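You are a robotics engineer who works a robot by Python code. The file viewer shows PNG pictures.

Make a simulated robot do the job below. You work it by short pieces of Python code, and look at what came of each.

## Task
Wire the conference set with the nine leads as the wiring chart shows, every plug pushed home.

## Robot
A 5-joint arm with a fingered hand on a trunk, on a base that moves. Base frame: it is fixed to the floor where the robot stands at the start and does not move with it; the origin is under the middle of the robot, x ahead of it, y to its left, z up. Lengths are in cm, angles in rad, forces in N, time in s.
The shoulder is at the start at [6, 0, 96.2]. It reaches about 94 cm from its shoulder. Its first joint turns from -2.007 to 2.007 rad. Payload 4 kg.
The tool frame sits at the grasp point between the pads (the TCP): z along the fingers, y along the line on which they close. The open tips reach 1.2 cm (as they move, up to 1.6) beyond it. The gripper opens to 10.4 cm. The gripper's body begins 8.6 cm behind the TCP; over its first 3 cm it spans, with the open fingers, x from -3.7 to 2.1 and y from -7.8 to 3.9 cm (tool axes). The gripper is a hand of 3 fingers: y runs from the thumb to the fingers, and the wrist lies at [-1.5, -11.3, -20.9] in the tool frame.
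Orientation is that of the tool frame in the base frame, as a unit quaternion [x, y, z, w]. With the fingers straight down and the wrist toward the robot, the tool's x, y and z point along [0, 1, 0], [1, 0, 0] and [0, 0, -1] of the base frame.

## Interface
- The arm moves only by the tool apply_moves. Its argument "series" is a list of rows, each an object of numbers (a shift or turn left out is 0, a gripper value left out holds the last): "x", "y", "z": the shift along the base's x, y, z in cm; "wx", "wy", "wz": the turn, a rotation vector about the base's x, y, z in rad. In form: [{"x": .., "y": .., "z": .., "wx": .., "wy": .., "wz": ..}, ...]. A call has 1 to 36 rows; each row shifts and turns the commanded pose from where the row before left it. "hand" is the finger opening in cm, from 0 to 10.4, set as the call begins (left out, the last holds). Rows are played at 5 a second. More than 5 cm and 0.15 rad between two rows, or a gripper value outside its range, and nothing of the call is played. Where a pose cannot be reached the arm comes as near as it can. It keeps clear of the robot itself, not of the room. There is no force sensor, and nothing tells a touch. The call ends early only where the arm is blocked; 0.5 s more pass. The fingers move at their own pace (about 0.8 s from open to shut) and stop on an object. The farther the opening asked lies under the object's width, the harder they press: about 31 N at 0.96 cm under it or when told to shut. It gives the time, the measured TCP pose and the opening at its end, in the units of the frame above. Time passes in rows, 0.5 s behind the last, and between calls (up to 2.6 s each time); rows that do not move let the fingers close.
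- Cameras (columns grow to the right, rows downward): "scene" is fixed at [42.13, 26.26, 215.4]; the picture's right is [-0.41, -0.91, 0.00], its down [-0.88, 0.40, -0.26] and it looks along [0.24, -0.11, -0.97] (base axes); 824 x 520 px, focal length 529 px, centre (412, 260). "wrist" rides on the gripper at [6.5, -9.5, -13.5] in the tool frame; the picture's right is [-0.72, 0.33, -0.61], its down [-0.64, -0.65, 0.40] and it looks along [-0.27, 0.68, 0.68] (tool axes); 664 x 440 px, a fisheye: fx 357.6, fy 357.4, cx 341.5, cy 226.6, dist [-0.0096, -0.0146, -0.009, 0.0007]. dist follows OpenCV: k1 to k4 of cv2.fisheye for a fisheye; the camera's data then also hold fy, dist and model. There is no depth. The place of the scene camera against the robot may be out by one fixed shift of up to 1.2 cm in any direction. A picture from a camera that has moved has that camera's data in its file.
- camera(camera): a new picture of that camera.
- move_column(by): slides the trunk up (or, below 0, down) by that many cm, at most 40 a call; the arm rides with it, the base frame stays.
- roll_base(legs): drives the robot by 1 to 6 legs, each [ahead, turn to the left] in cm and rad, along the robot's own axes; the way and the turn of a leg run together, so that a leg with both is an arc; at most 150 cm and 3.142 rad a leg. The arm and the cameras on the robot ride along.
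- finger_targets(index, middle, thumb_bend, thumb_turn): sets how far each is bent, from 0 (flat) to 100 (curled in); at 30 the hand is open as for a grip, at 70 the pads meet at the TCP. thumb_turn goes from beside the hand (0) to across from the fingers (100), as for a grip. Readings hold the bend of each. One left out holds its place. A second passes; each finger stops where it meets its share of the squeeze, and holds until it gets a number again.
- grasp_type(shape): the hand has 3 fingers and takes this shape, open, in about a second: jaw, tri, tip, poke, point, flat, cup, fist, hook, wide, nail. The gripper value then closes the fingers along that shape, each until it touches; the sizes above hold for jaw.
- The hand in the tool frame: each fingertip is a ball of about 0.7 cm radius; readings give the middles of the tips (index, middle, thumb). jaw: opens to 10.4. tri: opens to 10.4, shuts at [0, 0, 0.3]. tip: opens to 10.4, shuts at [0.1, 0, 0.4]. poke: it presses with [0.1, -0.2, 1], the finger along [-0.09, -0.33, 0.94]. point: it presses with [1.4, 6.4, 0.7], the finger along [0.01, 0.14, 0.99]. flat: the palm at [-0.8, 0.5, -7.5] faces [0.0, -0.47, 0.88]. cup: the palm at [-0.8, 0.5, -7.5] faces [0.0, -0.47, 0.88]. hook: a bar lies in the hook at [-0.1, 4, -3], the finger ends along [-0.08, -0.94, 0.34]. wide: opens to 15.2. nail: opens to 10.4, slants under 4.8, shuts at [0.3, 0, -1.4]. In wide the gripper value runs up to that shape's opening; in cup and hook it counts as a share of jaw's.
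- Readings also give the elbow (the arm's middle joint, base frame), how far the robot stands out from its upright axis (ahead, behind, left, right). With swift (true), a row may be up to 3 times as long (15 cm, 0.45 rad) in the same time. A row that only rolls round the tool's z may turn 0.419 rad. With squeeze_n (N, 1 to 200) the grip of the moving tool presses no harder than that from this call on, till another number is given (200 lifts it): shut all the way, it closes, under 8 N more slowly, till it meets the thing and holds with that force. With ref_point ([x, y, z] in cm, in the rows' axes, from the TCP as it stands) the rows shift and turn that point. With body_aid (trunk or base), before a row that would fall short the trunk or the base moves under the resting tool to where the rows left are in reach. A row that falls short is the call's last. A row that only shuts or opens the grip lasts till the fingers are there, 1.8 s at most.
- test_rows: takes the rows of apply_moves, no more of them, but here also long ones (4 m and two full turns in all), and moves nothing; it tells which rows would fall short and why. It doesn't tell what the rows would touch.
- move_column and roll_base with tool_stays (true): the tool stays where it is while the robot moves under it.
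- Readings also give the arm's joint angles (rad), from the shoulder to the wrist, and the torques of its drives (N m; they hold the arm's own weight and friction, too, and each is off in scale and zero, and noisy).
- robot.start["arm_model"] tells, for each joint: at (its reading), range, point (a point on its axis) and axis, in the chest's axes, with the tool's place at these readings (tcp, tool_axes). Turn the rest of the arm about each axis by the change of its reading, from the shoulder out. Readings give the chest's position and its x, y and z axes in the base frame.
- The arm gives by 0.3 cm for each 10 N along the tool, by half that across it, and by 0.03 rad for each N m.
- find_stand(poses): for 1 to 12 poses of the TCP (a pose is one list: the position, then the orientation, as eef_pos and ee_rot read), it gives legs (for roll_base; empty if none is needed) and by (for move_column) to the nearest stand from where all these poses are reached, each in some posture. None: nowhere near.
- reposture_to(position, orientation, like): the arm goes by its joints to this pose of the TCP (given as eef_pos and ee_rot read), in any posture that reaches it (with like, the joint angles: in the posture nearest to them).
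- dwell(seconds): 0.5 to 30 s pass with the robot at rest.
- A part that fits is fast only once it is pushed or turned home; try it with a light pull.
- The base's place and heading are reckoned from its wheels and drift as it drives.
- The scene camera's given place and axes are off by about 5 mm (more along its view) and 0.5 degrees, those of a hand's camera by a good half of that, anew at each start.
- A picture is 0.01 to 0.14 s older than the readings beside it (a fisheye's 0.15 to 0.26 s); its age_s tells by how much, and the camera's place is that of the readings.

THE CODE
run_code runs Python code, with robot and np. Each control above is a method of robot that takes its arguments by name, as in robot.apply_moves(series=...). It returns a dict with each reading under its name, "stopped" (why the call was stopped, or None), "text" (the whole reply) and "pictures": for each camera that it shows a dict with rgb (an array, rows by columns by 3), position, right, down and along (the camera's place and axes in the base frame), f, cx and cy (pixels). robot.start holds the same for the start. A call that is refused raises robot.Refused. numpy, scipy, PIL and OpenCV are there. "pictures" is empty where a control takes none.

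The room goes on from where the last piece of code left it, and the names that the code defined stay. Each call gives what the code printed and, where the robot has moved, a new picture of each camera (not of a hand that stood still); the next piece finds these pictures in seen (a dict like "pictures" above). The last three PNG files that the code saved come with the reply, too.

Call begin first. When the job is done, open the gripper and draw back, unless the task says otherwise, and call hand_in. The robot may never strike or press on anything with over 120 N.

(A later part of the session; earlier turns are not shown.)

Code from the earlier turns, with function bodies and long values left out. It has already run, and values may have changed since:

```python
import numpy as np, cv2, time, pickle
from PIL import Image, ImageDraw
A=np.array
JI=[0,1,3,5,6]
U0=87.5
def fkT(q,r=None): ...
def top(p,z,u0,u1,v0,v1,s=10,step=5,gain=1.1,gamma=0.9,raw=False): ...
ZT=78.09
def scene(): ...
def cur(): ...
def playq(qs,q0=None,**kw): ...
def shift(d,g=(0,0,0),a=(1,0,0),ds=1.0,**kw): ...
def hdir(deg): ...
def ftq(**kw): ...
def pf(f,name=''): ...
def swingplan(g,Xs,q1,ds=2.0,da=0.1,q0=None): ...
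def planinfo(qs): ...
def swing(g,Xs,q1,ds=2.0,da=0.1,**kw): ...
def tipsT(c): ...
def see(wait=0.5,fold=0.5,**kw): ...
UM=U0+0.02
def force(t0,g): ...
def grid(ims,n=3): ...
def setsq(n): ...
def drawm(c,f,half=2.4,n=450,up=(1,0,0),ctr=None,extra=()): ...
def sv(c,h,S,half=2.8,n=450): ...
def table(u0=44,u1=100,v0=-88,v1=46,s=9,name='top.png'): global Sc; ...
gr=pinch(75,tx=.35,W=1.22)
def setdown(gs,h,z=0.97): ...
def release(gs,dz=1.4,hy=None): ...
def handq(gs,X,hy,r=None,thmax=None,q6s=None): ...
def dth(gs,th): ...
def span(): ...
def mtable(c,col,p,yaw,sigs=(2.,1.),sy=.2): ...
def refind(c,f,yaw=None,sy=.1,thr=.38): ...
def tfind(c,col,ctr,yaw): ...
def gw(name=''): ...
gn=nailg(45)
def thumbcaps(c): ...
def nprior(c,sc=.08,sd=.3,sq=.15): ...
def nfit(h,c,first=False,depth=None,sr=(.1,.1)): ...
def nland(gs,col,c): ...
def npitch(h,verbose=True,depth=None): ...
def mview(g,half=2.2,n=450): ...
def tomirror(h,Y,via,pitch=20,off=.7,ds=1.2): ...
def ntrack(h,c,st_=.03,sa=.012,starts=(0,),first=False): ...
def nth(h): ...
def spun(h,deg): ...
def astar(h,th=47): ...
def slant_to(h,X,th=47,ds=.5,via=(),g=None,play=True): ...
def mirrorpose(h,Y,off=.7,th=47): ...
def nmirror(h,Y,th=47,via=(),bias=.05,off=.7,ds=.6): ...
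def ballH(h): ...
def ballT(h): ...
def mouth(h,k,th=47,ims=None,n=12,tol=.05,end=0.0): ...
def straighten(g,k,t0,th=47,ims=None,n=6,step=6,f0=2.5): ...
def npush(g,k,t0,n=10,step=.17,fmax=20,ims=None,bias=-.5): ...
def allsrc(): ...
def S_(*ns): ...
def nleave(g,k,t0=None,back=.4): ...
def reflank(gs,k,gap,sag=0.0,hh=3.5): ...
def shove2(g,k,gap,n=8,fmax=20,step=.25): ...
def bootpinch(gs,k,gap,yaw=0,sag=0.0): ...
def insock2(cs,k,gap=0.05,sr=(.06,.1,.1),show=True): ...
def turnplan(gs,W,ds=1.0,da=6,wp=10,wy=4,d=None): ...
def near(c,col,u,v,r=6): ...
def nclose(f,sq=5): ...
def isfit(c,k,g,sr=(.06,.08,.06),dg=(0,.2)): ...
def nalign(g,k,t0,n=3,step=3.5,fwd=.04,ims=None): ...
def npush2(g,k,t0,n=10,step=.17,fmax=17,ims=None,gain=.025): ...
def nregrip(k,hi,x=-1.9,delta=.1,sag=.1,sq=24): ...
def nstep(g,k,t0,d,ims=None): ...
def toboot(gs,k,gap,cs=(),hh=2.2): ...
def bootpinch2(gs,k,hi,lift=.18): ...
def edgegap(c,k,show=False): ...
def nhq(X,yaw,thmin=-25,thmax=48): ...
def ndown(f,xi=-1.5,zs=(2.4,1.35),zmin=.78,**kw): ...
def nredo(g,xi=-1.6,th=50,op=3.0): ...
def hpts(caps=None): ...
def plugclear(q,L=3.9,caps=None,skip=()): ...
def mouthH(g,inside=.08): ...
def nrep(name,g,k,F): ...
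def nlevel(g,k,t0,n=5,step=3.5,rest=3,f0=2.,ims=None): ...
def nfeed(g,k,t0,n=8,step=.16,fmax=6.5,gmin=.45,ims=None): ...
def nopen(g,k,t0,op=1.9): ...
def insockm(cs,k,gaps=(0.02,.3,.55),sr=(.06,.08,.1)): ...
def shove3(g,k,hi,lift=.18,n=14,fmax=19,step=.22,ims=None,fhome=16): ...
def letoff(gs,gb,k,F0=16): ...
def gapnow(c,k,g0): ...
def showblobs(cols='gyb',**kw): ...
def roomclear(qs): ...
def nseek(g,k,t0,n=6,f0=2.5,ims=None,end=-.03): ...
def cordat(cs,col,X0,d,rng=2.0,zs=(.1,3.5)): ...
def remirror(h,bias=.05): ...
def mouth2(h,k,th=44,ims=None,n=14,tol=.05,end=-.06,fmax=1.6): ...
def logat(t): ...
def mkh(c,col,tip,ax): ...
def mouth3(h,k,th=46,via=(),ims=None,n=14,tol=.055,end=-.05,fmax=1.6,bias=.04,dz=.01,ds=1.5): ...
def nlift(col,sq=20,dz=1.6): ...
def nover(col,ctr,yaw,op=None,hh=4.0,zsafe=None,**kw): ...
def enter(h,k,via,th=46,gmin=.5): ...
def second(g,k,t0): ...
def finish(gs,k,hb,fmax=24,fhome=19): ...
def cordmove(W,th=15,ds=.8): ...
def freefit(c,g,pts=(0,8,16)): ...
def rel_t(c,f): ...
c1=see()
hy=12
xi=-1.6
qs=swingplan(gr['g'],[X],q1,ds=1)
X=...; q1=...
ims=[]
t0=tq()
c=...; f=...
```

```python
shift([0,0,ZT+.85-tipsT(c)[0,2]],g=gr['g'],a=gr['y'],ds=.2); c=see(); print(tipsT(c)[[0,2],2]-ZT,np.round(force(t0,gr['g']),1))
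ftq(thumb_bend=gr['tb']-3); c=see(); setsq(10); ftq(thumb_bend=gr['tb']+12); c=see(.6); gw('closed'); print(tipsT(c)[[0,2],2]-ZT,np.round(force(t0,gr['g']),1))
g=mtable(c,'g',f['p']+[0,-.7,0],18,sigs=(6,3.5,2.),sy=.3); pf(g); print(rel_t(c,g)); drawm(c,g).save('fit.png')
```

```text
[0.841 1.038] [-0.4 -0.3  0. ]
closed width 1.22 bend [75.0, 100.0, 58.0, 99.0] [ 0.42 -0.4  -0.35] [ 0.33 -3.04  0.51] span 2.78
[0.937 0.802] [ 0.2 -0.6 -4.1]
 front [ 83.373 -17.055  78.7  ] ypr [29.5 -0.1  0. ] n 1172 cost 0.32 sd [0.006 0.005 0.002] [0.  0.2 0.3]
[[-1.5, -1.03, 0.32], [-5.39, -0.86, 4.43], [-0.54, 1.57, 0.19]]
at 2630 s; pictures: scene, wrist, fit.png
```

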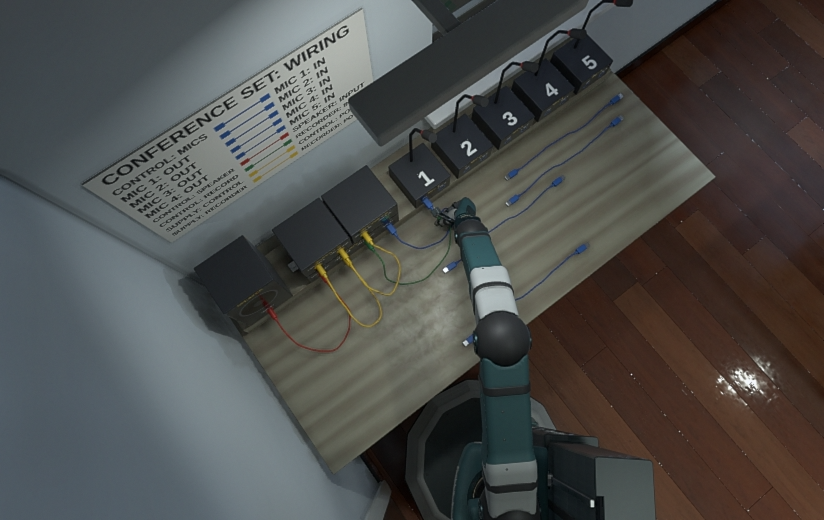

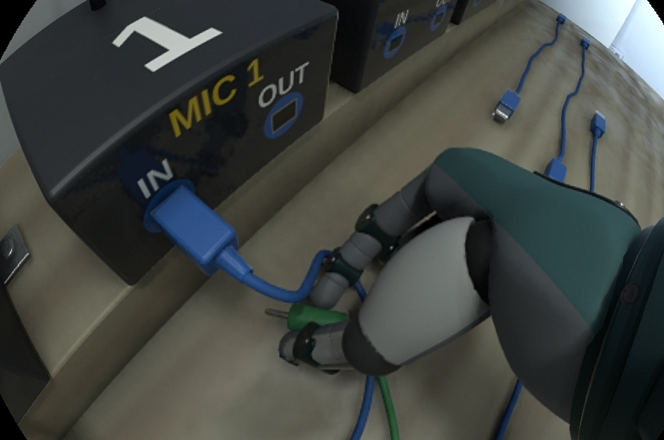

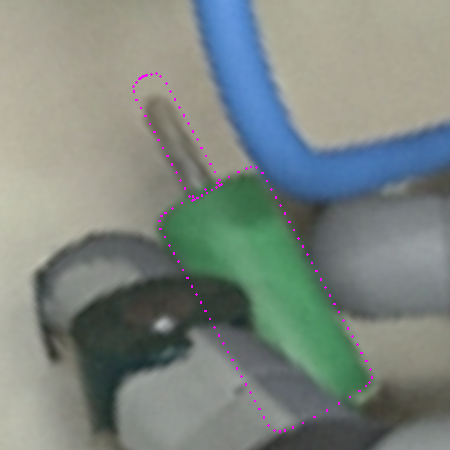

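```python
shift([-.2,.1,.2],g=gr['g'],a=gr['y'],ds=.3); ftq(thumb_bend=gr['tb']+12); gw('re')
shift([-1.5,1.2,.4],g=gr['g'],a=gr['y'],ds=.5); c=see(); gw('out')
shift([-2,2,1.2],g=gr['g'],a=gr['y'],ds=.6); c=see(); gw('out')
table(58,90,-24,8,s=25,name='top.png')
```

```text
re width 0.87 bend [75.0, 100.0, 68.0, 99.0] [ 0.39 -0.4  -0.36] [ 0.32 -2.58  0.49] span 2.34
out width 0.78 bend [75.0, 100.0, 69.0, 100.0] [ 0.5  -0.34 -0.33] [ 0.11 -2.55  0.55] span 2.41
out width 0.78 bend [75.0, 100.0, 69.0, 100.0] [ 0.5  -0.34 -0.33] [ 0.18 -2.39  0.48] span 2.23
at 2636 s; pictures: scene, wrist, top.png
```

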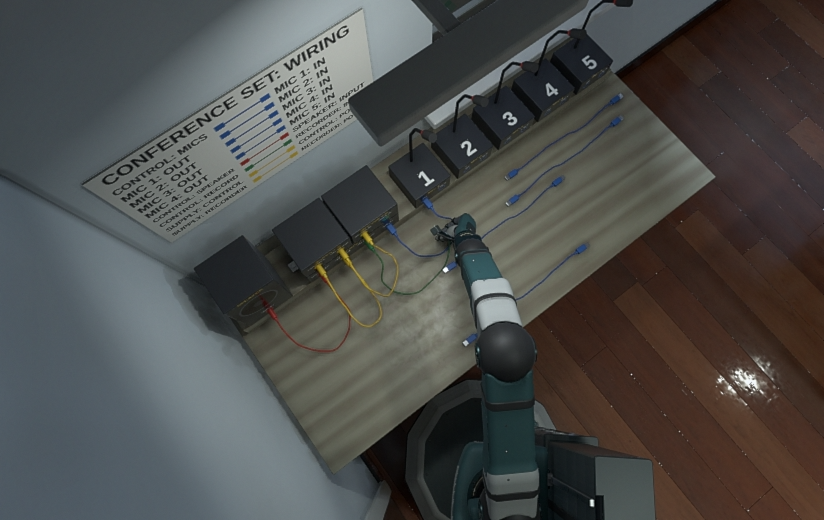

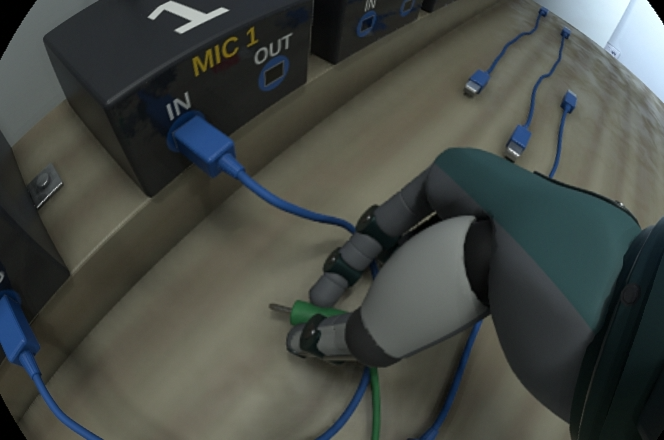

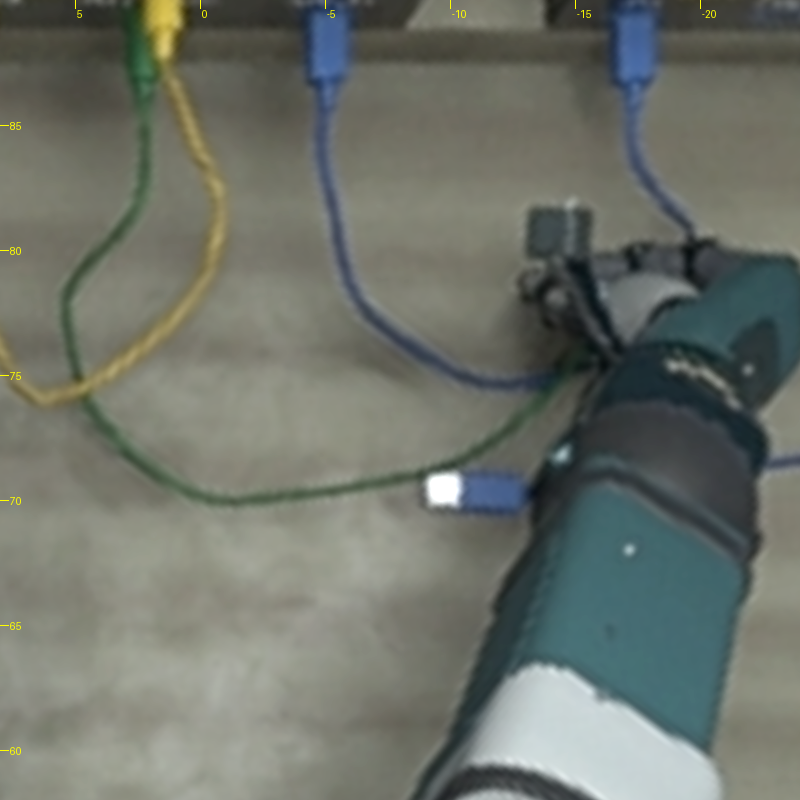

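```python
P,R=cur(); G=P+R@gr['g']; print(G)
qs=turnplan(gr,[(G[0]-2,G[1]+1,4,12),(70,-11.5,4,12),(62.5,-10.5,3,12),(64.3,-11,2.2,12)],ds=1.2); playq(qs); c=see(); gw()
table(52,90,-24,12,s=22,name='top.png')
```

```text
[ 78.587 -14.323  80.583]
[([76.6, -13.3, 4.0, 12.0], 'pitch -0 tilt 0 z 4.00'), ([70.0, -11.5, 4.0, 12.0], 'pitch -0 tilt 2 z 4.00'), ([62.5, -10.5, 3.0, 12.0], 'pitch -1 tilt 5 z 3.00'), ([64.3, -11.0, 2.2, 12.0], 'pitch -1 tilt 4 z 2.20')] rows 18 zmin 77.8 umax 79.6 vmax -2.7
 width 0.77 bend [75.0, 100.0, 69.0, 100.0] [ 0.5  -0.34 -0.33] [ 0.18 -2.39  0.48] span 2.23
at 2641 s; pictures: scene, wrist, top.png
```

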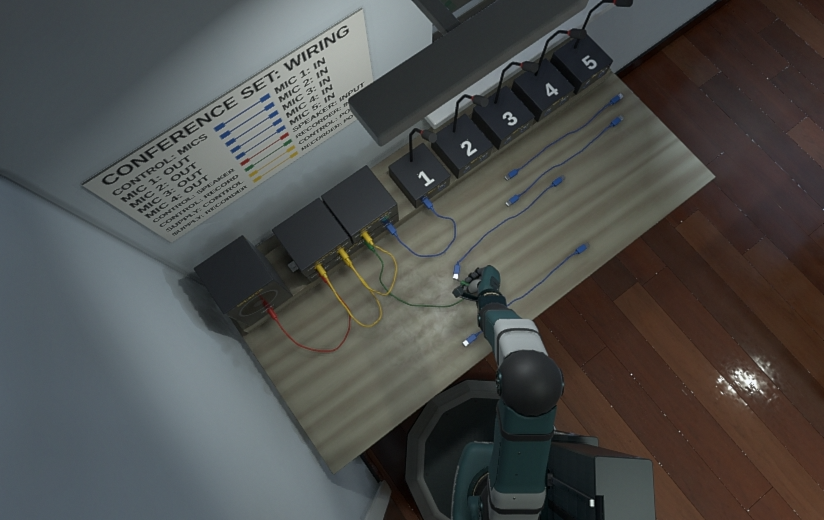

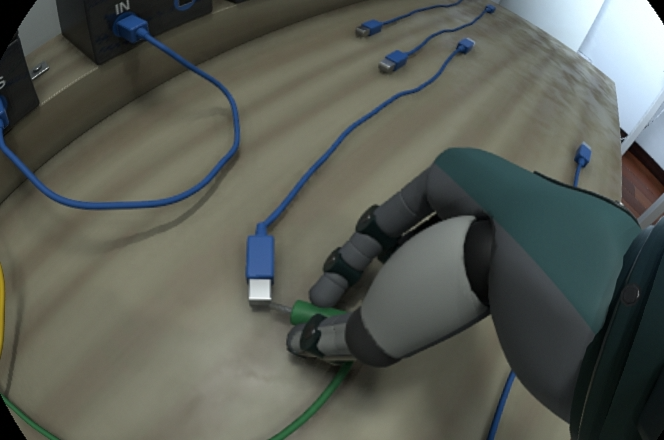

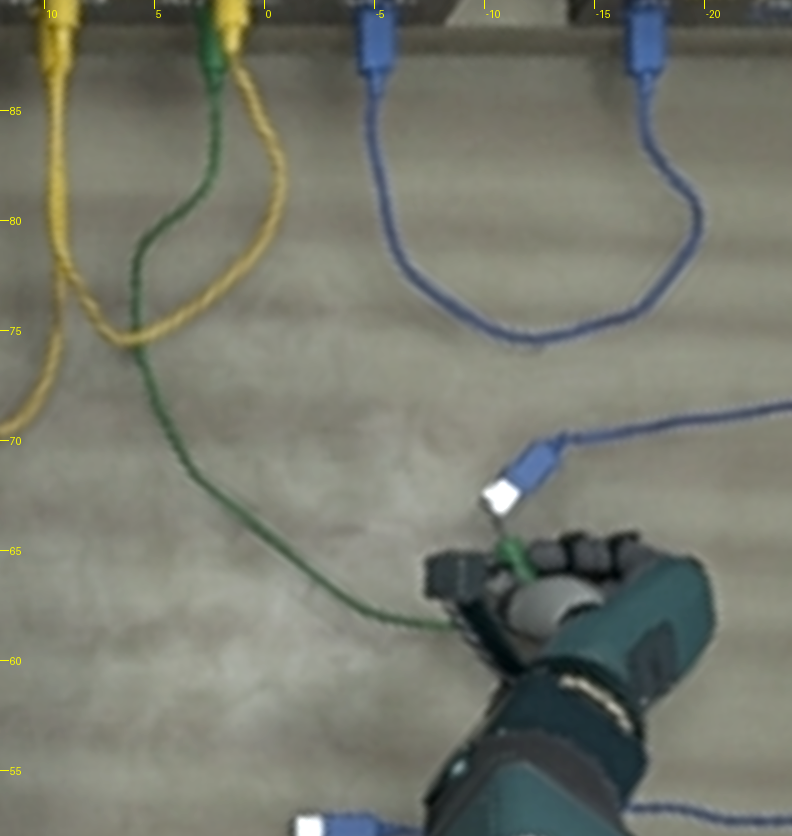

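```python
qs=turnplan(gr,[(61.5,-12.3,1.9,0),(62.2,-12.5,1.6,0)],ds=.8); playq(qs); c=see(); gw()
print(setdown(gr,None,1.05)); release(gr); shift([-1,0,2.5],g=gr['g'],a=gr['y']); c=see(.8)
f=tfind(c,'g',(62.3,-12.4),10); pf(f); drawm(c,f).save('fit.png')
table(52,90,-24,12,s=22,name='top.png')
```

```text
[([61.5, -12.3, 1.9, 0.0], 'pitch 0 tilt -3 z 1.90'), ([62.2, -12.5, 1.6, 0.0], 'pitch 0 tilt -3 z 1.60')] rows 5 zmin 76.9 umax 64.9 vmax -3.9
 width 0.77 bend [75.0, 100.0, 69.0, 100.0] [ 0.5  -0.34 -0.33] [ 0.18 -2.39  0.48] span 2.23
[-0.095  1.9   -0.069]
 front [ 63.188 -12.229  78.7  ] ypr [ 8.6 -0.   0. ] n 1398 cost 0.43 sd [0.005 0.004 0.002] [0.  0.2 0.2]
at 2650 s; pictures: scene, wrist, fit.png, top.png
```

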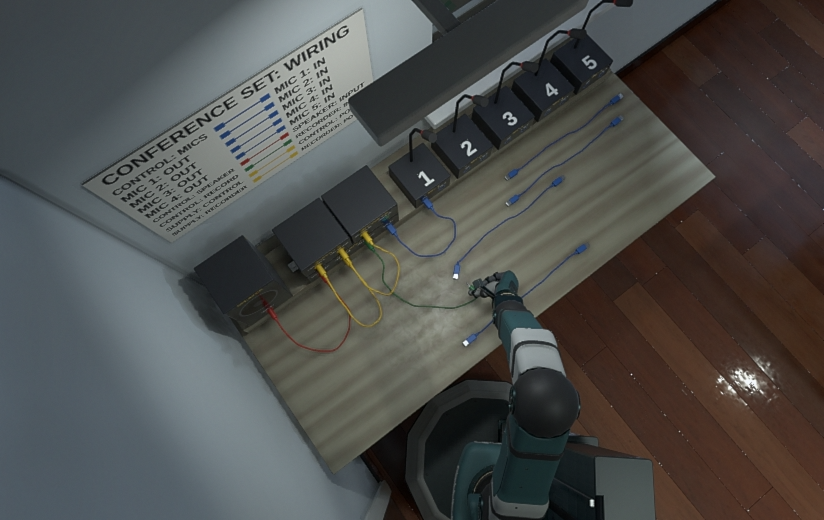

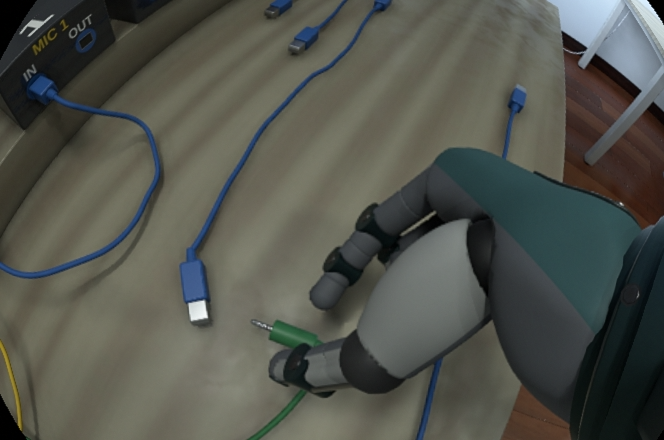

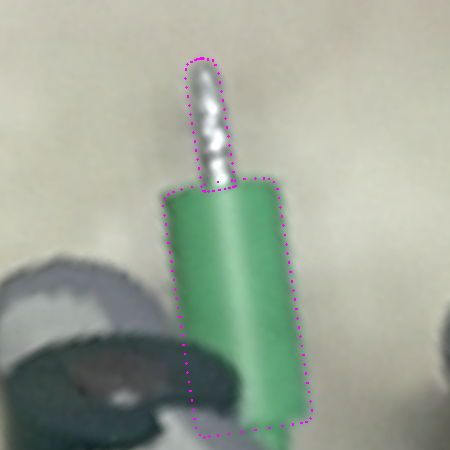

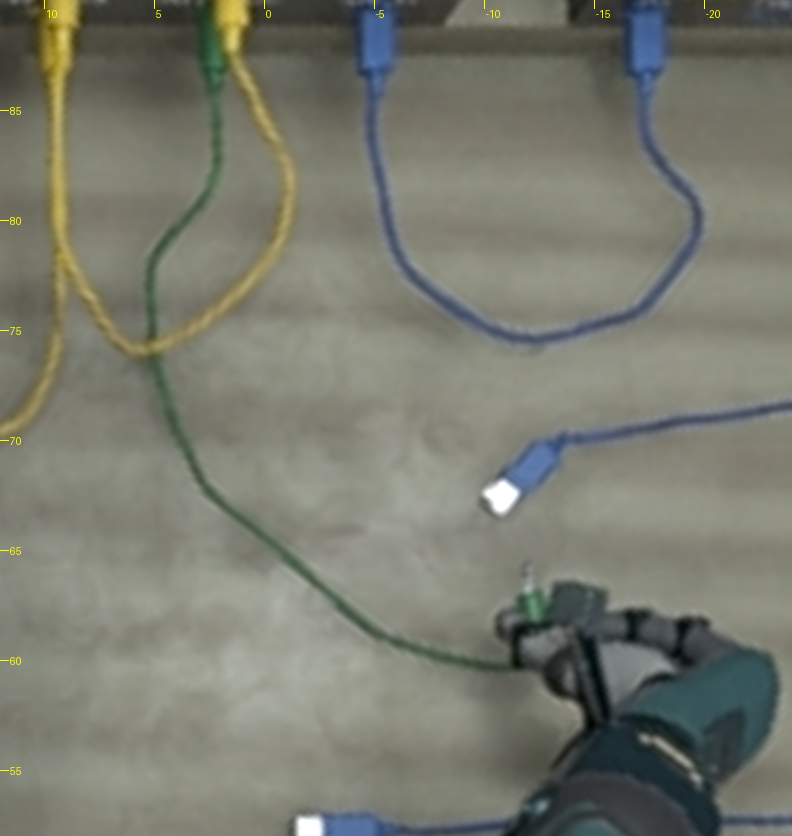

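```python
f=nover('g',f['ctr'],f['yaw'],thmin=50,thmax=50); f=ndown(f,xi=-1.55,thmin=50,thmax=50); pf(f); drawm(f['c'],f).save('fit.png')
```

```text
nover: q [ 1.526  0.738  2.426 -1.054  1.103] lean 50.0 mismatch -1.7
 front [ 63.148 -12.144  78.7  ] ypr [ 7.5  0.1 -0. ] n 1003 cost 0.22 sd [0.007 0.006 0.002] [0.  0.2 0.3]
down: yaw 5.8 mismatch 0.8 lean 50.0 I,T [[-1.41, -1.85, 0.79], [-1.72, 2.0, 0.82]] cost 0.30
  heights [0.95 1.06] F [ 0.2  1.  -1.1]
  heights [0.97 1.08] F [ 1.5  0.2 -2.9]
 front [ 63.287 -12.683  78.702] ypr [-5.1  0.3  0. ] n 1919 cost 0.35 sd [0.005 0.004 0.002] [0.  0.2 0.2]
at 2662 s; pictures: scene, wrist, fit.png
```

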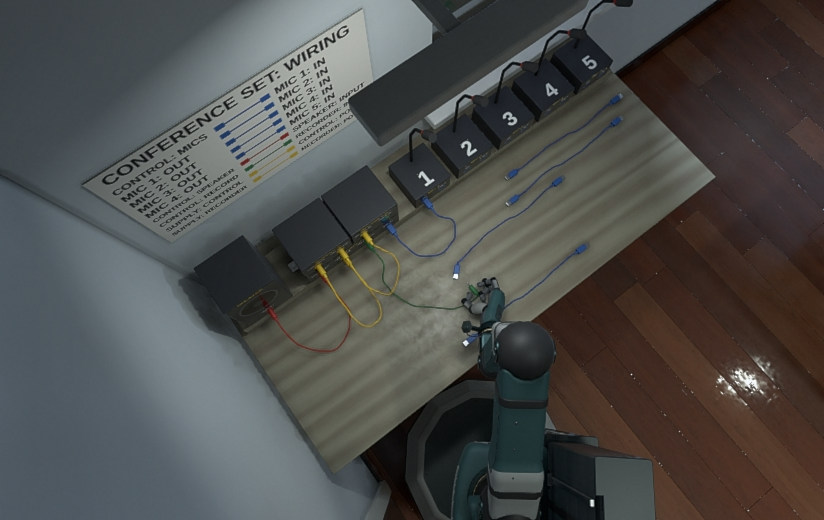

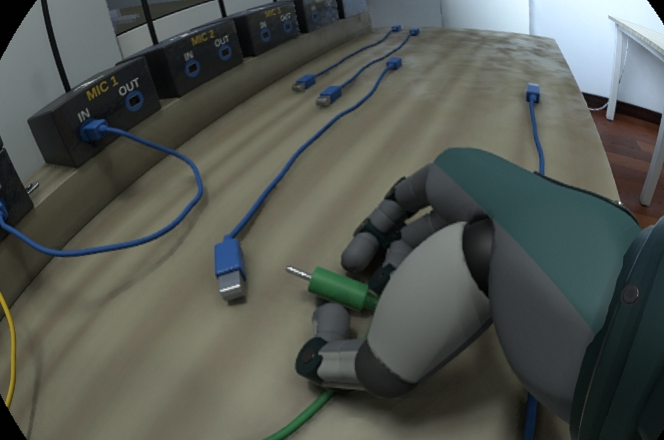

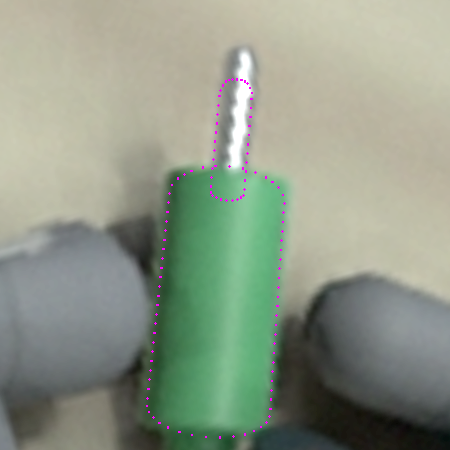

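```python
shift([0,0,.9],g=gn['g'],a=gn['y'],ds=.5); c=see(); f=mtable(c,'g',f['p'],f['yaw']+4,sigs=(4,2.,1.)); pf(f); print(rel_t(c,f))
f=ndown(f,xi=-1.75,zs=(1.7,1.3),thmin=44,thmax=44); pf(f); print(rel_t(f['c'],f)); drawm(f['c'],f).save('fit.png')
```

```text
front [ 63.478 -11.962  78.7  ] ypr [ 6.8  0.1 -0. ] n 1412 cost 0.19 sd [0.006 0.004 0.002] [0.  0.2 0.2]
[[-1.74, -2.13, 1.11], [-5.09, 0.24, 2.34], [-1.98, 1.84, 1.22]]
down: yaw 6.9 mismatch 2.8 lean 44.0 I,T [[-1.55, -1.97, 0.6], [-1.97, 1.98, 0.76]] cost 0.22
  heights [0.91 1.07] F [ 0.1  0.  -0.5]
  heights [0.86 1.02] F [ 0.6  0.3 -1.2]
  heights [0.77 0.99] F [-1.1 -0.9 -0.8]
 front [ 63.463 -12.416  78.704] ypr [-4.3  0.3  0. ] n 2012 cost 0.33 sd [0.005 0.004 0.002] [0.  0.2 0.2]
[[-1.17, -1.81, 0.16], [-4.82, -0.25, 1.86], [-2.32, 2.08, 0.39]]
at 2669 s; pictures: scene, wrist, fit.png
```

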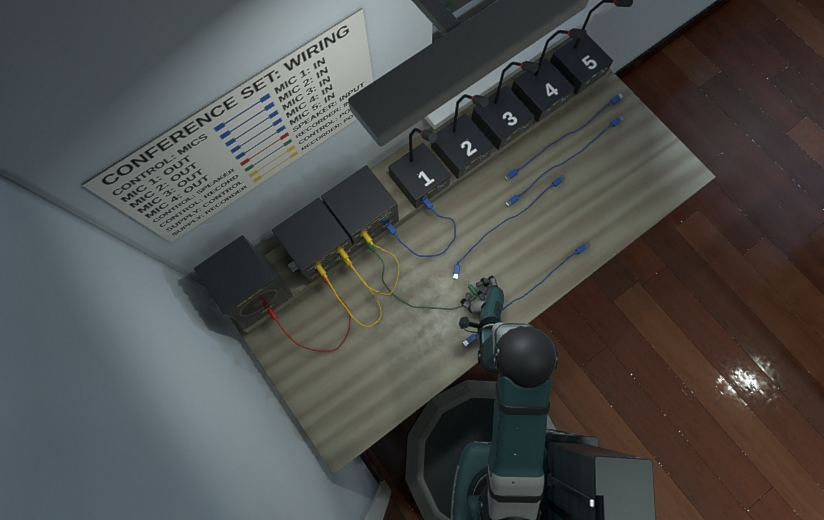

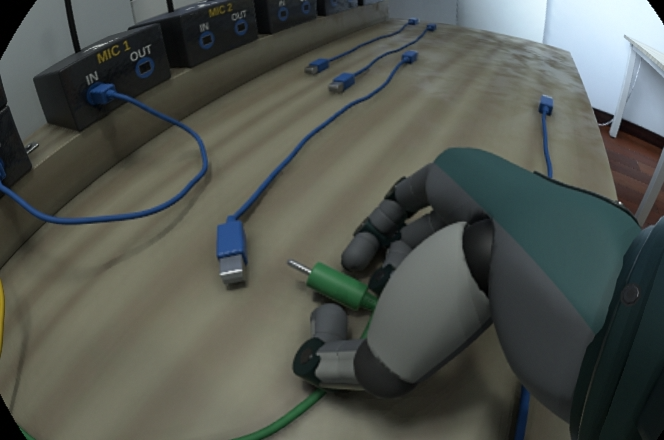

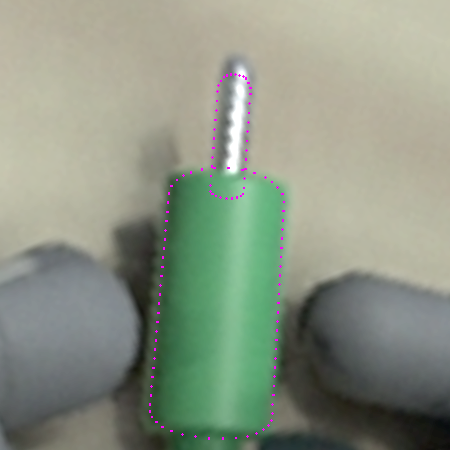

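```python
clow=f['c']
shift([0,0,1.0],g=gn['g'],a=gn['y'],ds=.5); shift([-3,-1.5,2.5],g=gn['g'],a=gn['y'],ds=1); c=see(); f=tfind(c,'g',(62.2,-12.1),7); pf(f)
Sc=scene()
for v in (-11,-10,-9,-8,-7): print(cordat([c,Sc],'g',(60,v),hdir(85),rng=1.5,zs=(.1,1.6)))
top(c,ZT+.45,55,68,-18,-3,s=50).save('a.png')
Image.fromarray(clow['rgb']).crop((260,230,440,410)).resize((900,900),Image.LANCZOS).save('b.png')
```

```text
front [ 63.444 -12.279  78.7  ] ypr [0.3 0.1 0. ] n 1542 cost 0.25 sd [0.006 0.005 0.002] [0.  0.2 0.2]
(array([ 59.856, -10.987,  78.795]), np.float64(0.9640078925778321))
(array([59.805, -9.983, 78.769]), np.float64(0.9929665038150343))
(array([59.919, -8.993, 78.635]), np.float64(0.9961207394978463))
(array([60.015, -8.001, 78.753]), np.float64(1.0))
(array([60.225, -7.02 , 78.786]), np.float64(0.9811903765834543))
at 2672 s; pictures: scene, wrist, a.png, b.png
```

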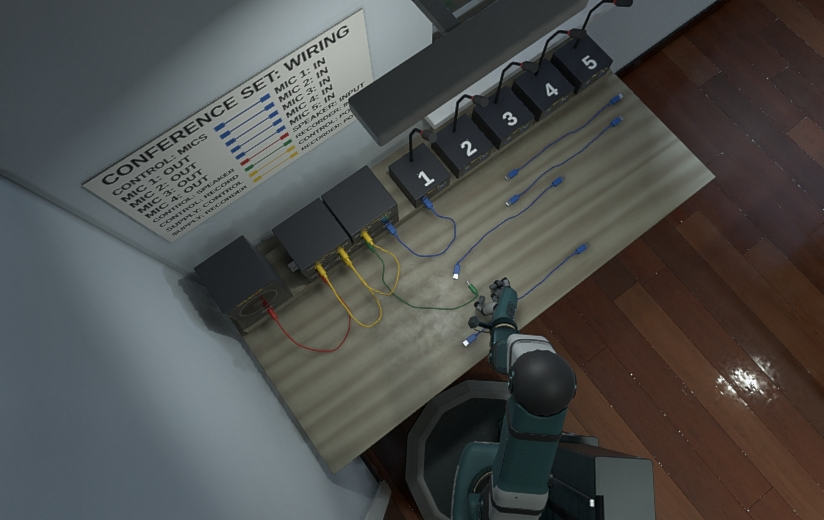

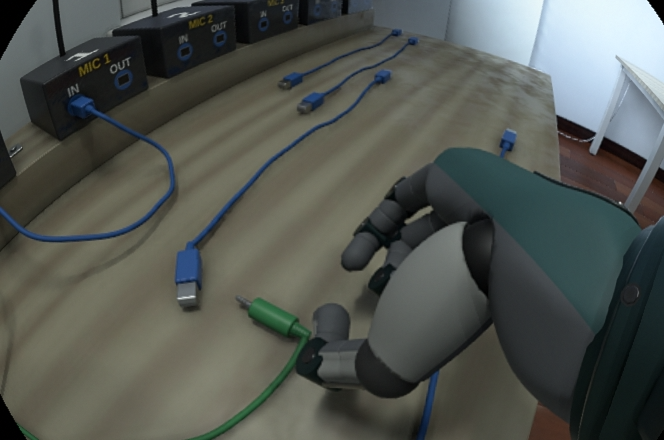

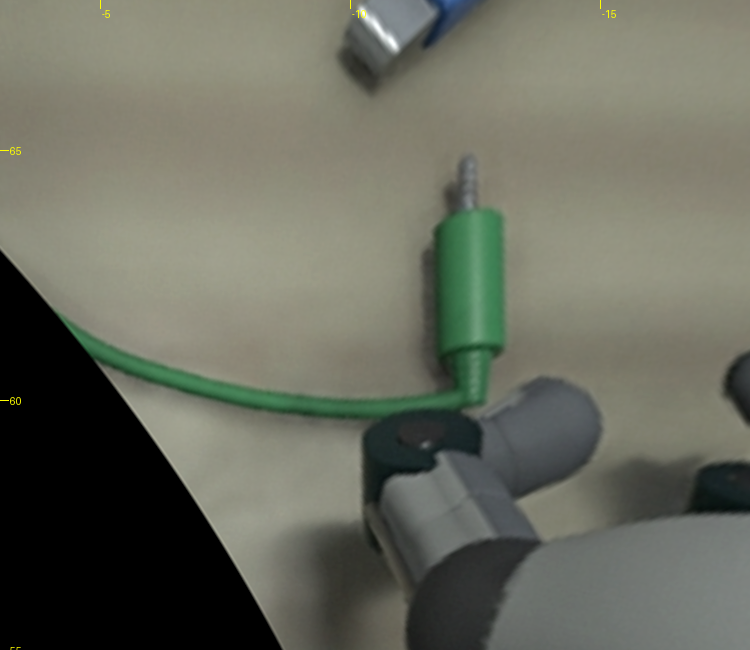

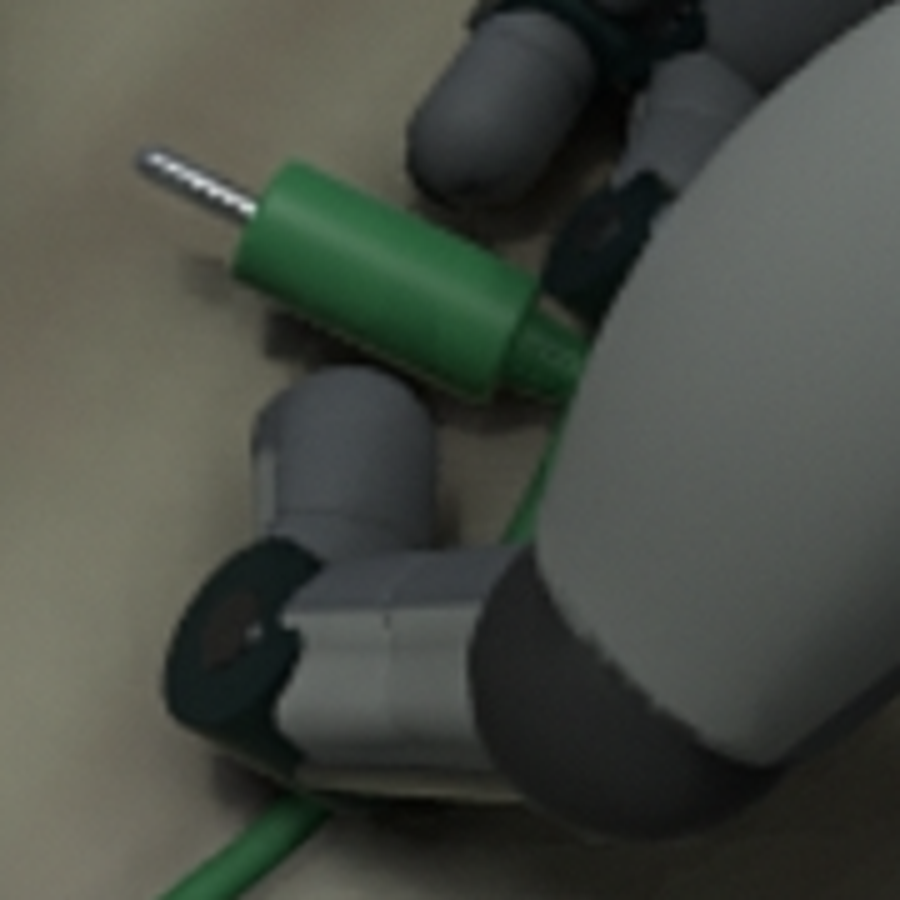

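```python
X=f['p']+f['R'][:,0]*-1.05; X[2]=ZT+3.2; q1,e,th,y2=nhq(X,f['yaw'],thmin=48,thmax=48); swing(gn['g'],[X],q1,ds=1)
f=ndown(f,xi=-1.05,zs=(2.0,1.3),thmin=48,thmax=48,zmin=.84); pf(f); print(rel_t(f['c'],f))
grid([drawm(f['c'],f).resize((700,700)),Image.fromarray(f['c']['rgb']).crop((260,230,440,410)).resize((700,700),Image.LANCZOS)],2).save('fit.png')
```

```text
down: yaw 2.0 mismatch 6.2 lean 48.0 I,T [[-0.75, -2.07, 0.62], [-1.42, 1.82, 0.73]] cost 0.24
  heights [0.9  1.01] F [-0.   0.1 -0.1]
  heights [0.82 0.93] F [-0.3  0.3  0.1]
 front [ 63.6   -11.749  78.701] ypr [ 2.3  0.1 -0. ] n 1805 cost 0.21 sd [0.006 0.005 0.002] [0.  0.2 0.2]
[[-0.82, -2.39, 0.21], [-4.36, -0.34, 1.63], [-1.48, 1.51, 0.32]]
at 2678 s; pictures: scene, wrist, fit.png
```

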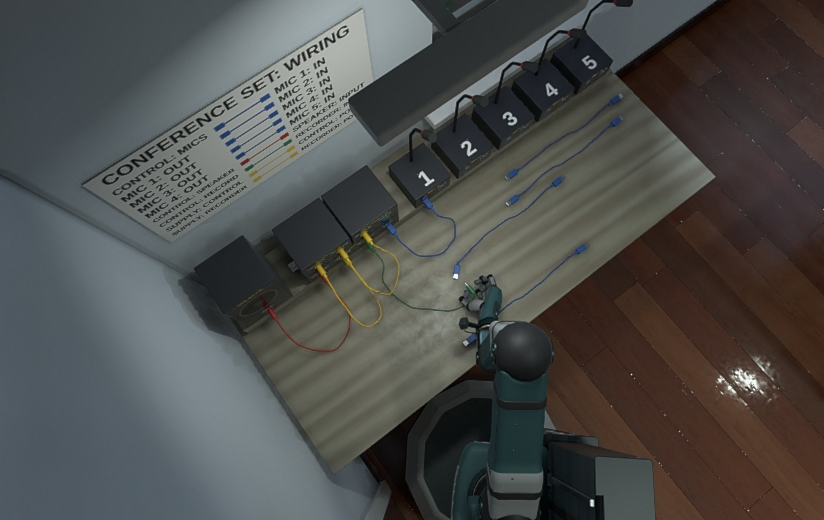

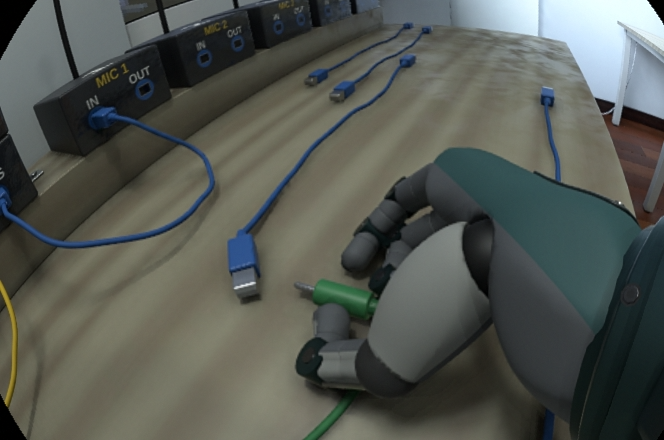

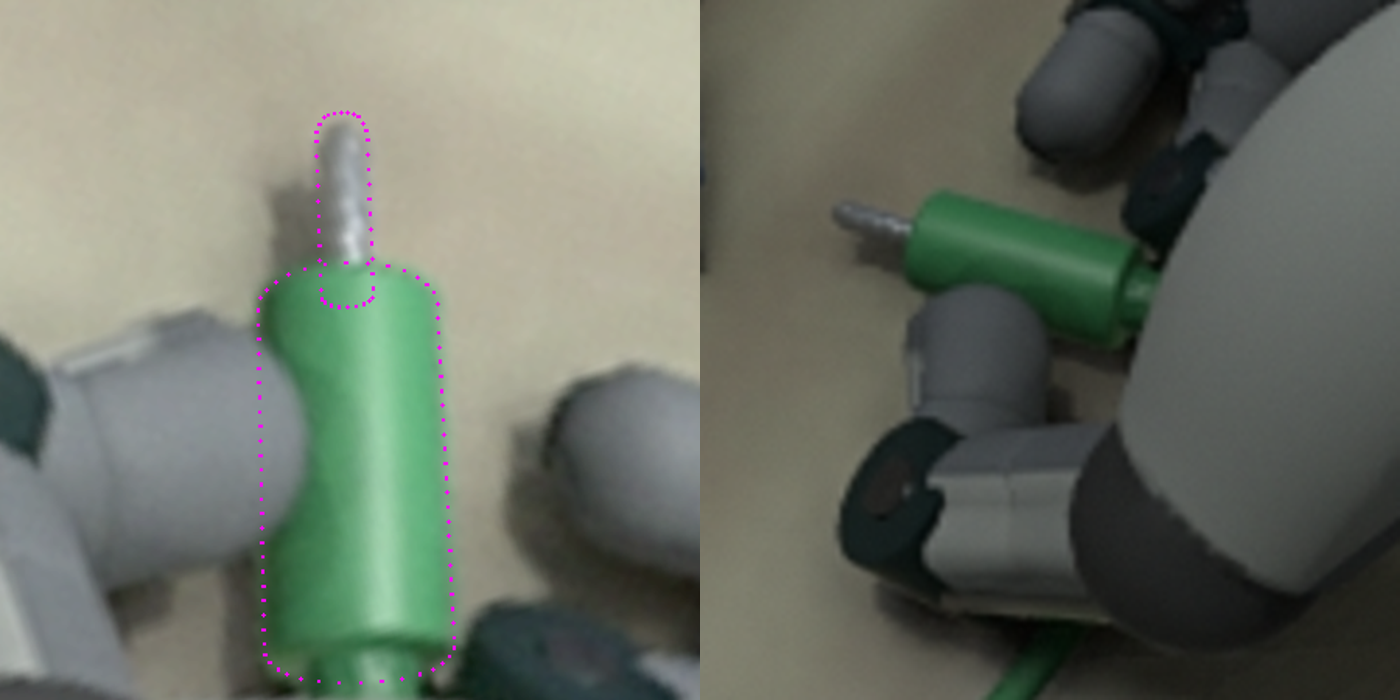

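```python
shift([-.08,0,-.04],g=gn['g'],a=gn['y'],ds=.2)
g=nclose(f); h=nlift('g',18)
grid([drawm(h['c'],h).resize((700,700)),Image.fromarray(h['c']['rgb']).crop((260,230,440,410)).resize((700,700),Image.LANCZOS)],2).save('fit.png')
```

```text
closed width 0.7 bend [75.0, 99.0, 50.0, 100.0] [ 0.43  0.81 -1.31] [ 0.24 -1.51 -1.44] span 2.33
  plug yaw 7.4 hand 7.9 I,T [[-1.08, -1.05, 0.31], [-1.32, 1.27, 0.26]] cost 0.30 F [-0.4 -0.2 -0.3]
tight width 0.36 bend [75.0, 100.0, 50.0, 100.0] [ 0.37  0.78 -1.24] [ 0.16 -1.43 -1.44] span 2.23
up width 0.31 bend [75.0, 100.0, 50.0, 100.0] [ 0.27  0.74 -1.17] [ 0.16 -1.43 -1.44] span 2.19
  held: tip [ 1.873 -0.334  0.783] axis [ 0.697 -0.032  0.716] theta 44.8 side 38.3 ypr [9.8 2.7 0.1] cost 0.38 I,M,T [[-1.14, -0.99, 0.21], [-5.22, 0.1, 2.74], [-1.34, 1.18, 0.32]]
  held: tip [ 1.881 -0.358  0.738] axis [ 0.693 -0.025  0.721] theta 45.4 side 38.1 ypr [9.4 2.3 0.1] cost 0.37 I,M,T [[-1.11, -1.03, 0.16], [-5.21, 0.03, 2.66], [-1.32, 1.14, 0.27]]
theta 46.1 delta 0.21
at 2684 s; pictures: scene, wrist, fit.png
```

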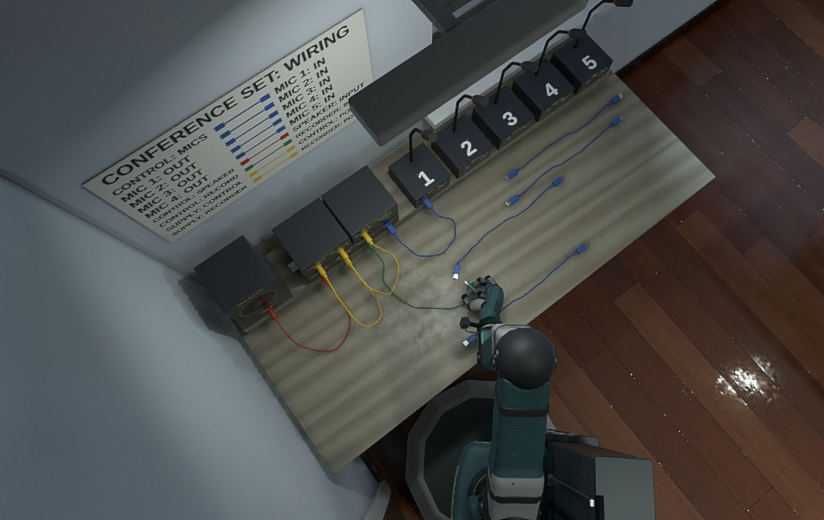

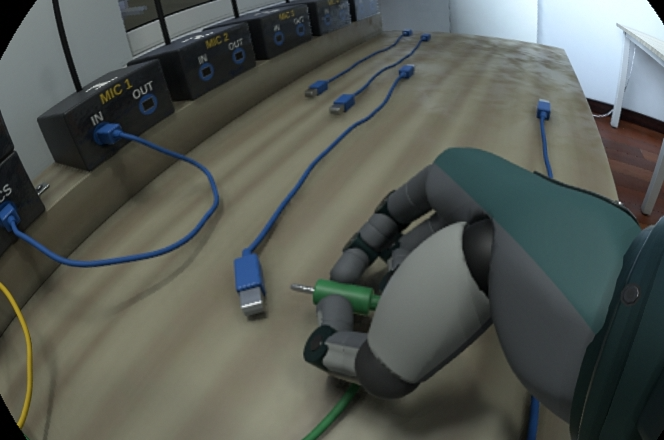

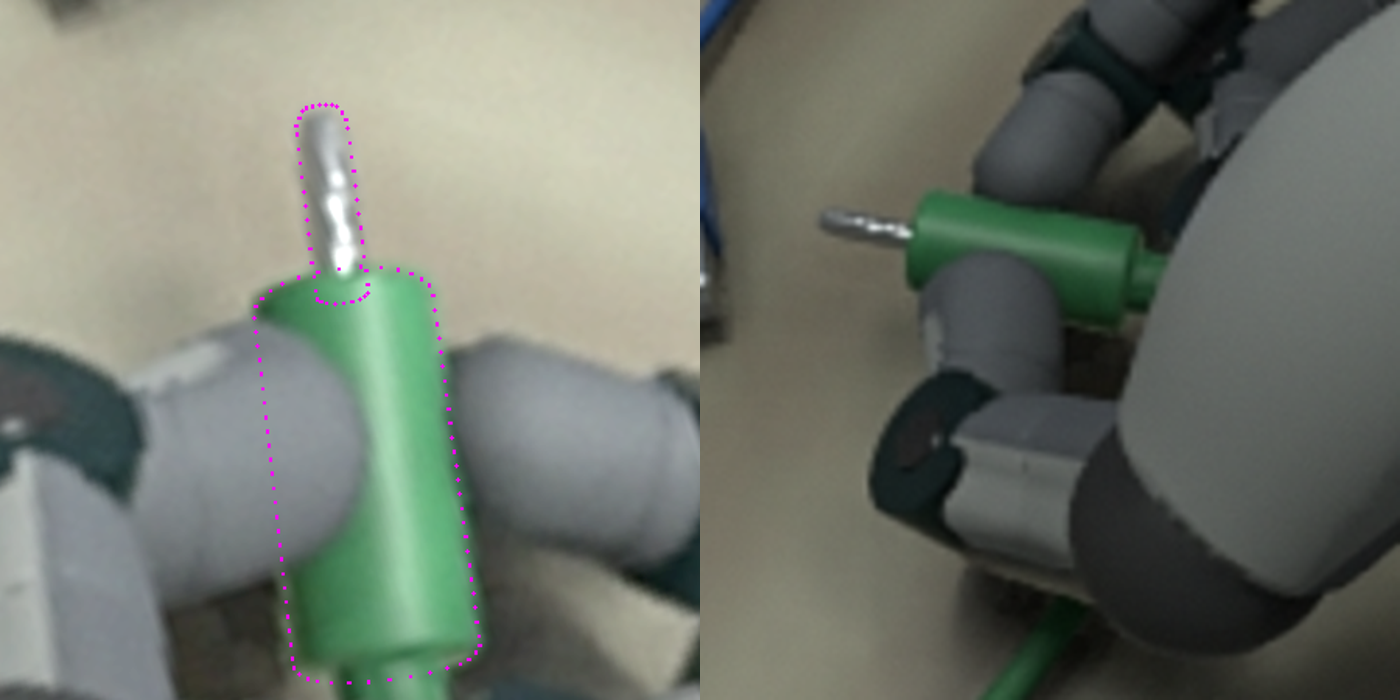

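```python
h0=h; Y=A([UM,-6.3,91.3])
X=mirrorpose(h,Y,.7,47); qs=slant_to(h,X-[.9,0,0],47,.8,[(66,-11,84),(75,-9,89.5)],play=False); print(X,planinfo(qs),roomclear(qs),plugclear(qs[-1]))
qs=slant_to(h,A([75,-9,89.5]),47,.8,[(66,-11,84)],play=False); playq(qs); c=see(); gw()
h=ntrack(h,c,starts=(0,-8),first=True,st_=.08,sa=.03); print(nth(h),h['med']); drawm(c,h).save('fit.png')
```

```text
[86.8   -6.439 87.859] rows 33 zmin 78.1 umax 85.2 vmax 0.7 6.9 ((2.11, 'c_mic'), 'panel 3.28')
 width 0.31 bend [75.0, 100.0, 50.0, 100.0] [ 0.27  0.74 -1.17] [ 0.24 -1.55 -1.43] span 2.30
43.18214532566251 0.35304017431504453
at 2689 s; pictures: scene, wrist, fit.png
```

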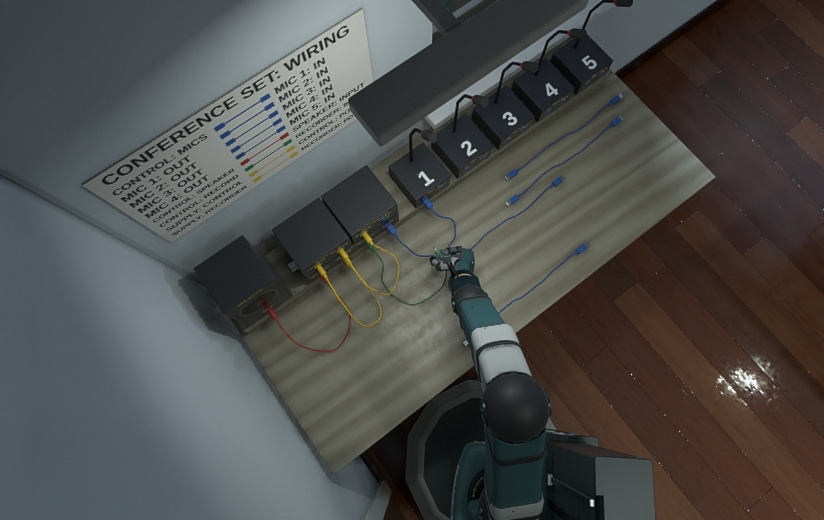

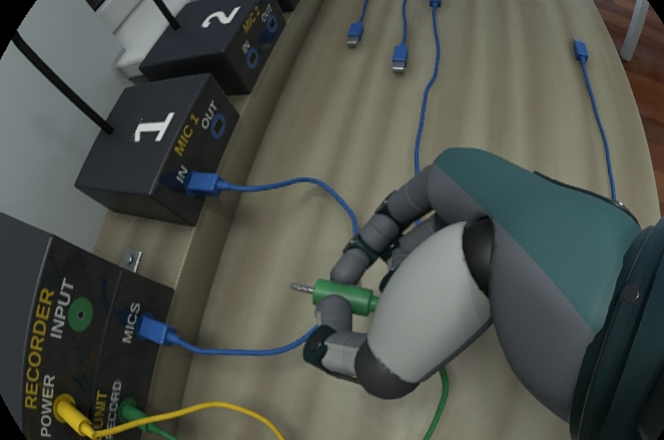

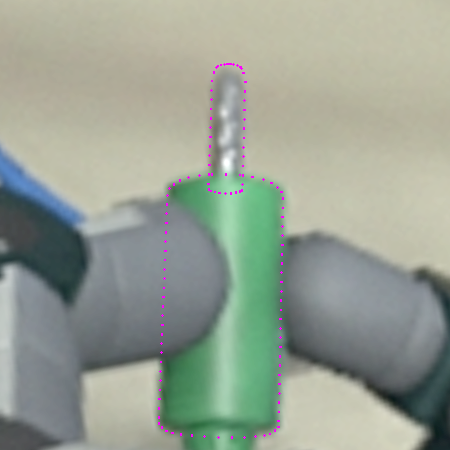

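```python
S_('mirror_depth','mview')
h=nmirror(h,[UM,-6.6,92.0],th=47); c=h['c']
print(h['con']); sv(c,h,A([U0,-6.3,91]),half=4,n=700).save('fit.png')
```

```text
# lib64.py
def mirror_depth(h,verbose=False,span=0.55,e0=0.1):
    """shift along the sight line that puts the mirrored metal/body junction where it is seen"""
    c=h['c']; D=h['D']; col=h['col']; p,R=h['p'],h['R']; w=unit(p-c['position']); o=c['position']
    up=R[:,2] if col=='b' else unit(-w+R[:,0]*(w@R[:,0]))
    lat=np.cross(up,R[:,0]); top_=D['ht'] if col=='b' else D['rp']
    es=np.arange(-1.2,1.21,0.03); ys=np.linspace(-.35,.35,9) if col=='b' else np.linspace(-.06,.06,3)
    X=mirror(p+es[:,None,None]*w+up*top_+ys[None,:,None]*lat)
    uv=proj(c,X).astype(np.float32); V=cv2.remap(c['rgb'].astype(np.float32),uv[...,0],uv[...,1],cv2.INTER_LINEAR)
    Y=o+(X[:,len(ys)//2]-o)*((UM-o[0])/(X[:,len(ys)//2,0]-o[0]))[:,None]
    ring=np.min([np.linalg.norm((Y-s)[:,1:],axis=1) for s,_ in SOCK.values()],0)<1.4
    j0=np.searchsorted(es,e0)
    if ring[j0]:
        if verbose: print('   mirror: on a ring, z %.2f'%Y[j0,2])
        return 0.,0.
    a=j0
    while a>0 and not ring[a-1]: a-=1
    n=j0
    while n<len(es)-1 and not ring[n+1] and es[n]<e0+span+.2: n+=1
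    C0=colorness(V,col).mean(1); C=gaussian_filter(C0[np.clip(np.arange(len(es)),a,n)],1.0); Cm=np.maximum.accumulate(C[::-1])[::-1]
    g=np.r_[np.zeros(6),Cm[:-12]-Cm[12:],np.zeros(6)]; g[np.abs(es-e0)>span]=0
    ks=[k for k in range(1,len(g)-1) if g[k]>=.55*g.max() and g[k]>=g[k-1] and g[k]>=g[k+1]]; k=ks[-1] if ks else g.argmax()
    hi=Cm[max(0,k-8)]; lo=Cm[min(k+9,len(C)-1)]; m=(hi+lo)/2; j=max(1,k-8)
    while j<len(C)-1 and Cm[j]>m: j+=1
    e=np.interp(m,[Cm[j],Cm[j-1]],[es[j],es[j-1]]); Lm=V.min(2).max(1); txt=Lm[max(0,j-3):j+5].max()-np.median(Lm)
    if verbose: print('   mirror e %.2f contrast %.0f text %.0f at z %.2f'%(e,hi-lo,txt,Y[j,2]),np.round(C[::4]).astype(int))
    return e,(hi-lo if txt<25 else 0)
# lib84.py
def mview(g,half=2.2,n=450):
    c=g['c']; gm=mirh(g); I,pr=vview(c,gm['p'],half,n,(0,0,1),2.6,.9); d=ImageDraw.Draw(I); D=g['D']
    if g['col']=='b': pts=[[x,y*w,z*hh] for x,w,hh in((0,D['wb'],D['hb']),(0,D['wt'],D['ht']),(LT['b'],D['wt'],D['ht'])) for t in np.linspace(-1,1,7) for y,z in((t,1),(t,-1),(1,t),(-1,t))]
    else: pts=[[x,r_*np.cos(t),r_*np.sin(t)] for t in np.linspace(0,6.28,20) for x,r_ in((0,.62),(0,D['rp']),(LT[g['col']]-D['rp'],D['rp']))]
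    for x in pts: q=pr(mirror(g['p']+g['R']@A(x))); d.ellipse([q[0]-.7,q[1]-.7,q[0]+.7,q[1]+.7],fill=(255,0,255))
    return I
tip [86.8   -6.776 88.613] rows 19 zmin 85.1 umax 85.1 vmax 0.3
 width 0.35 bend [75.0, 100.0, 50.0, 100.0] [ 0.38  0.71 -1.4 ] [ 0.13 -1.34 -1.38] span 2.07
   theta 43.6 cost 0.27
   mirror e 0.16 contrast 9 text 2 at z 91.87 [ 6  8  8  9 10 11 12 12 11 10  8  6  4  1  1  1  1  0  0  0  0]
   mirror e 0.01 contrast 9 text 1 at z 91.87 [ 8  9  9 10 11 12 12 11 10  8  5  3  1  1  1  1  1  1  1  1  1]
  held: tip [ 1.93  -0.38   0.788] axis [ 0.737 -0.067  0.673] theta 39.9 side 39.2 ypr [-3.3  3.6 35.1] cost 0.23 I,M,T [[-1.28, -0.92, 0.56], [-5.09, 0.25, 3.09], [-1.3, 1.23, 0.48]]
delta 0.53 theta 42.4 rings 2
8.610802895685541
at 2695 s; pictures: scene, wrist, fit.png
```

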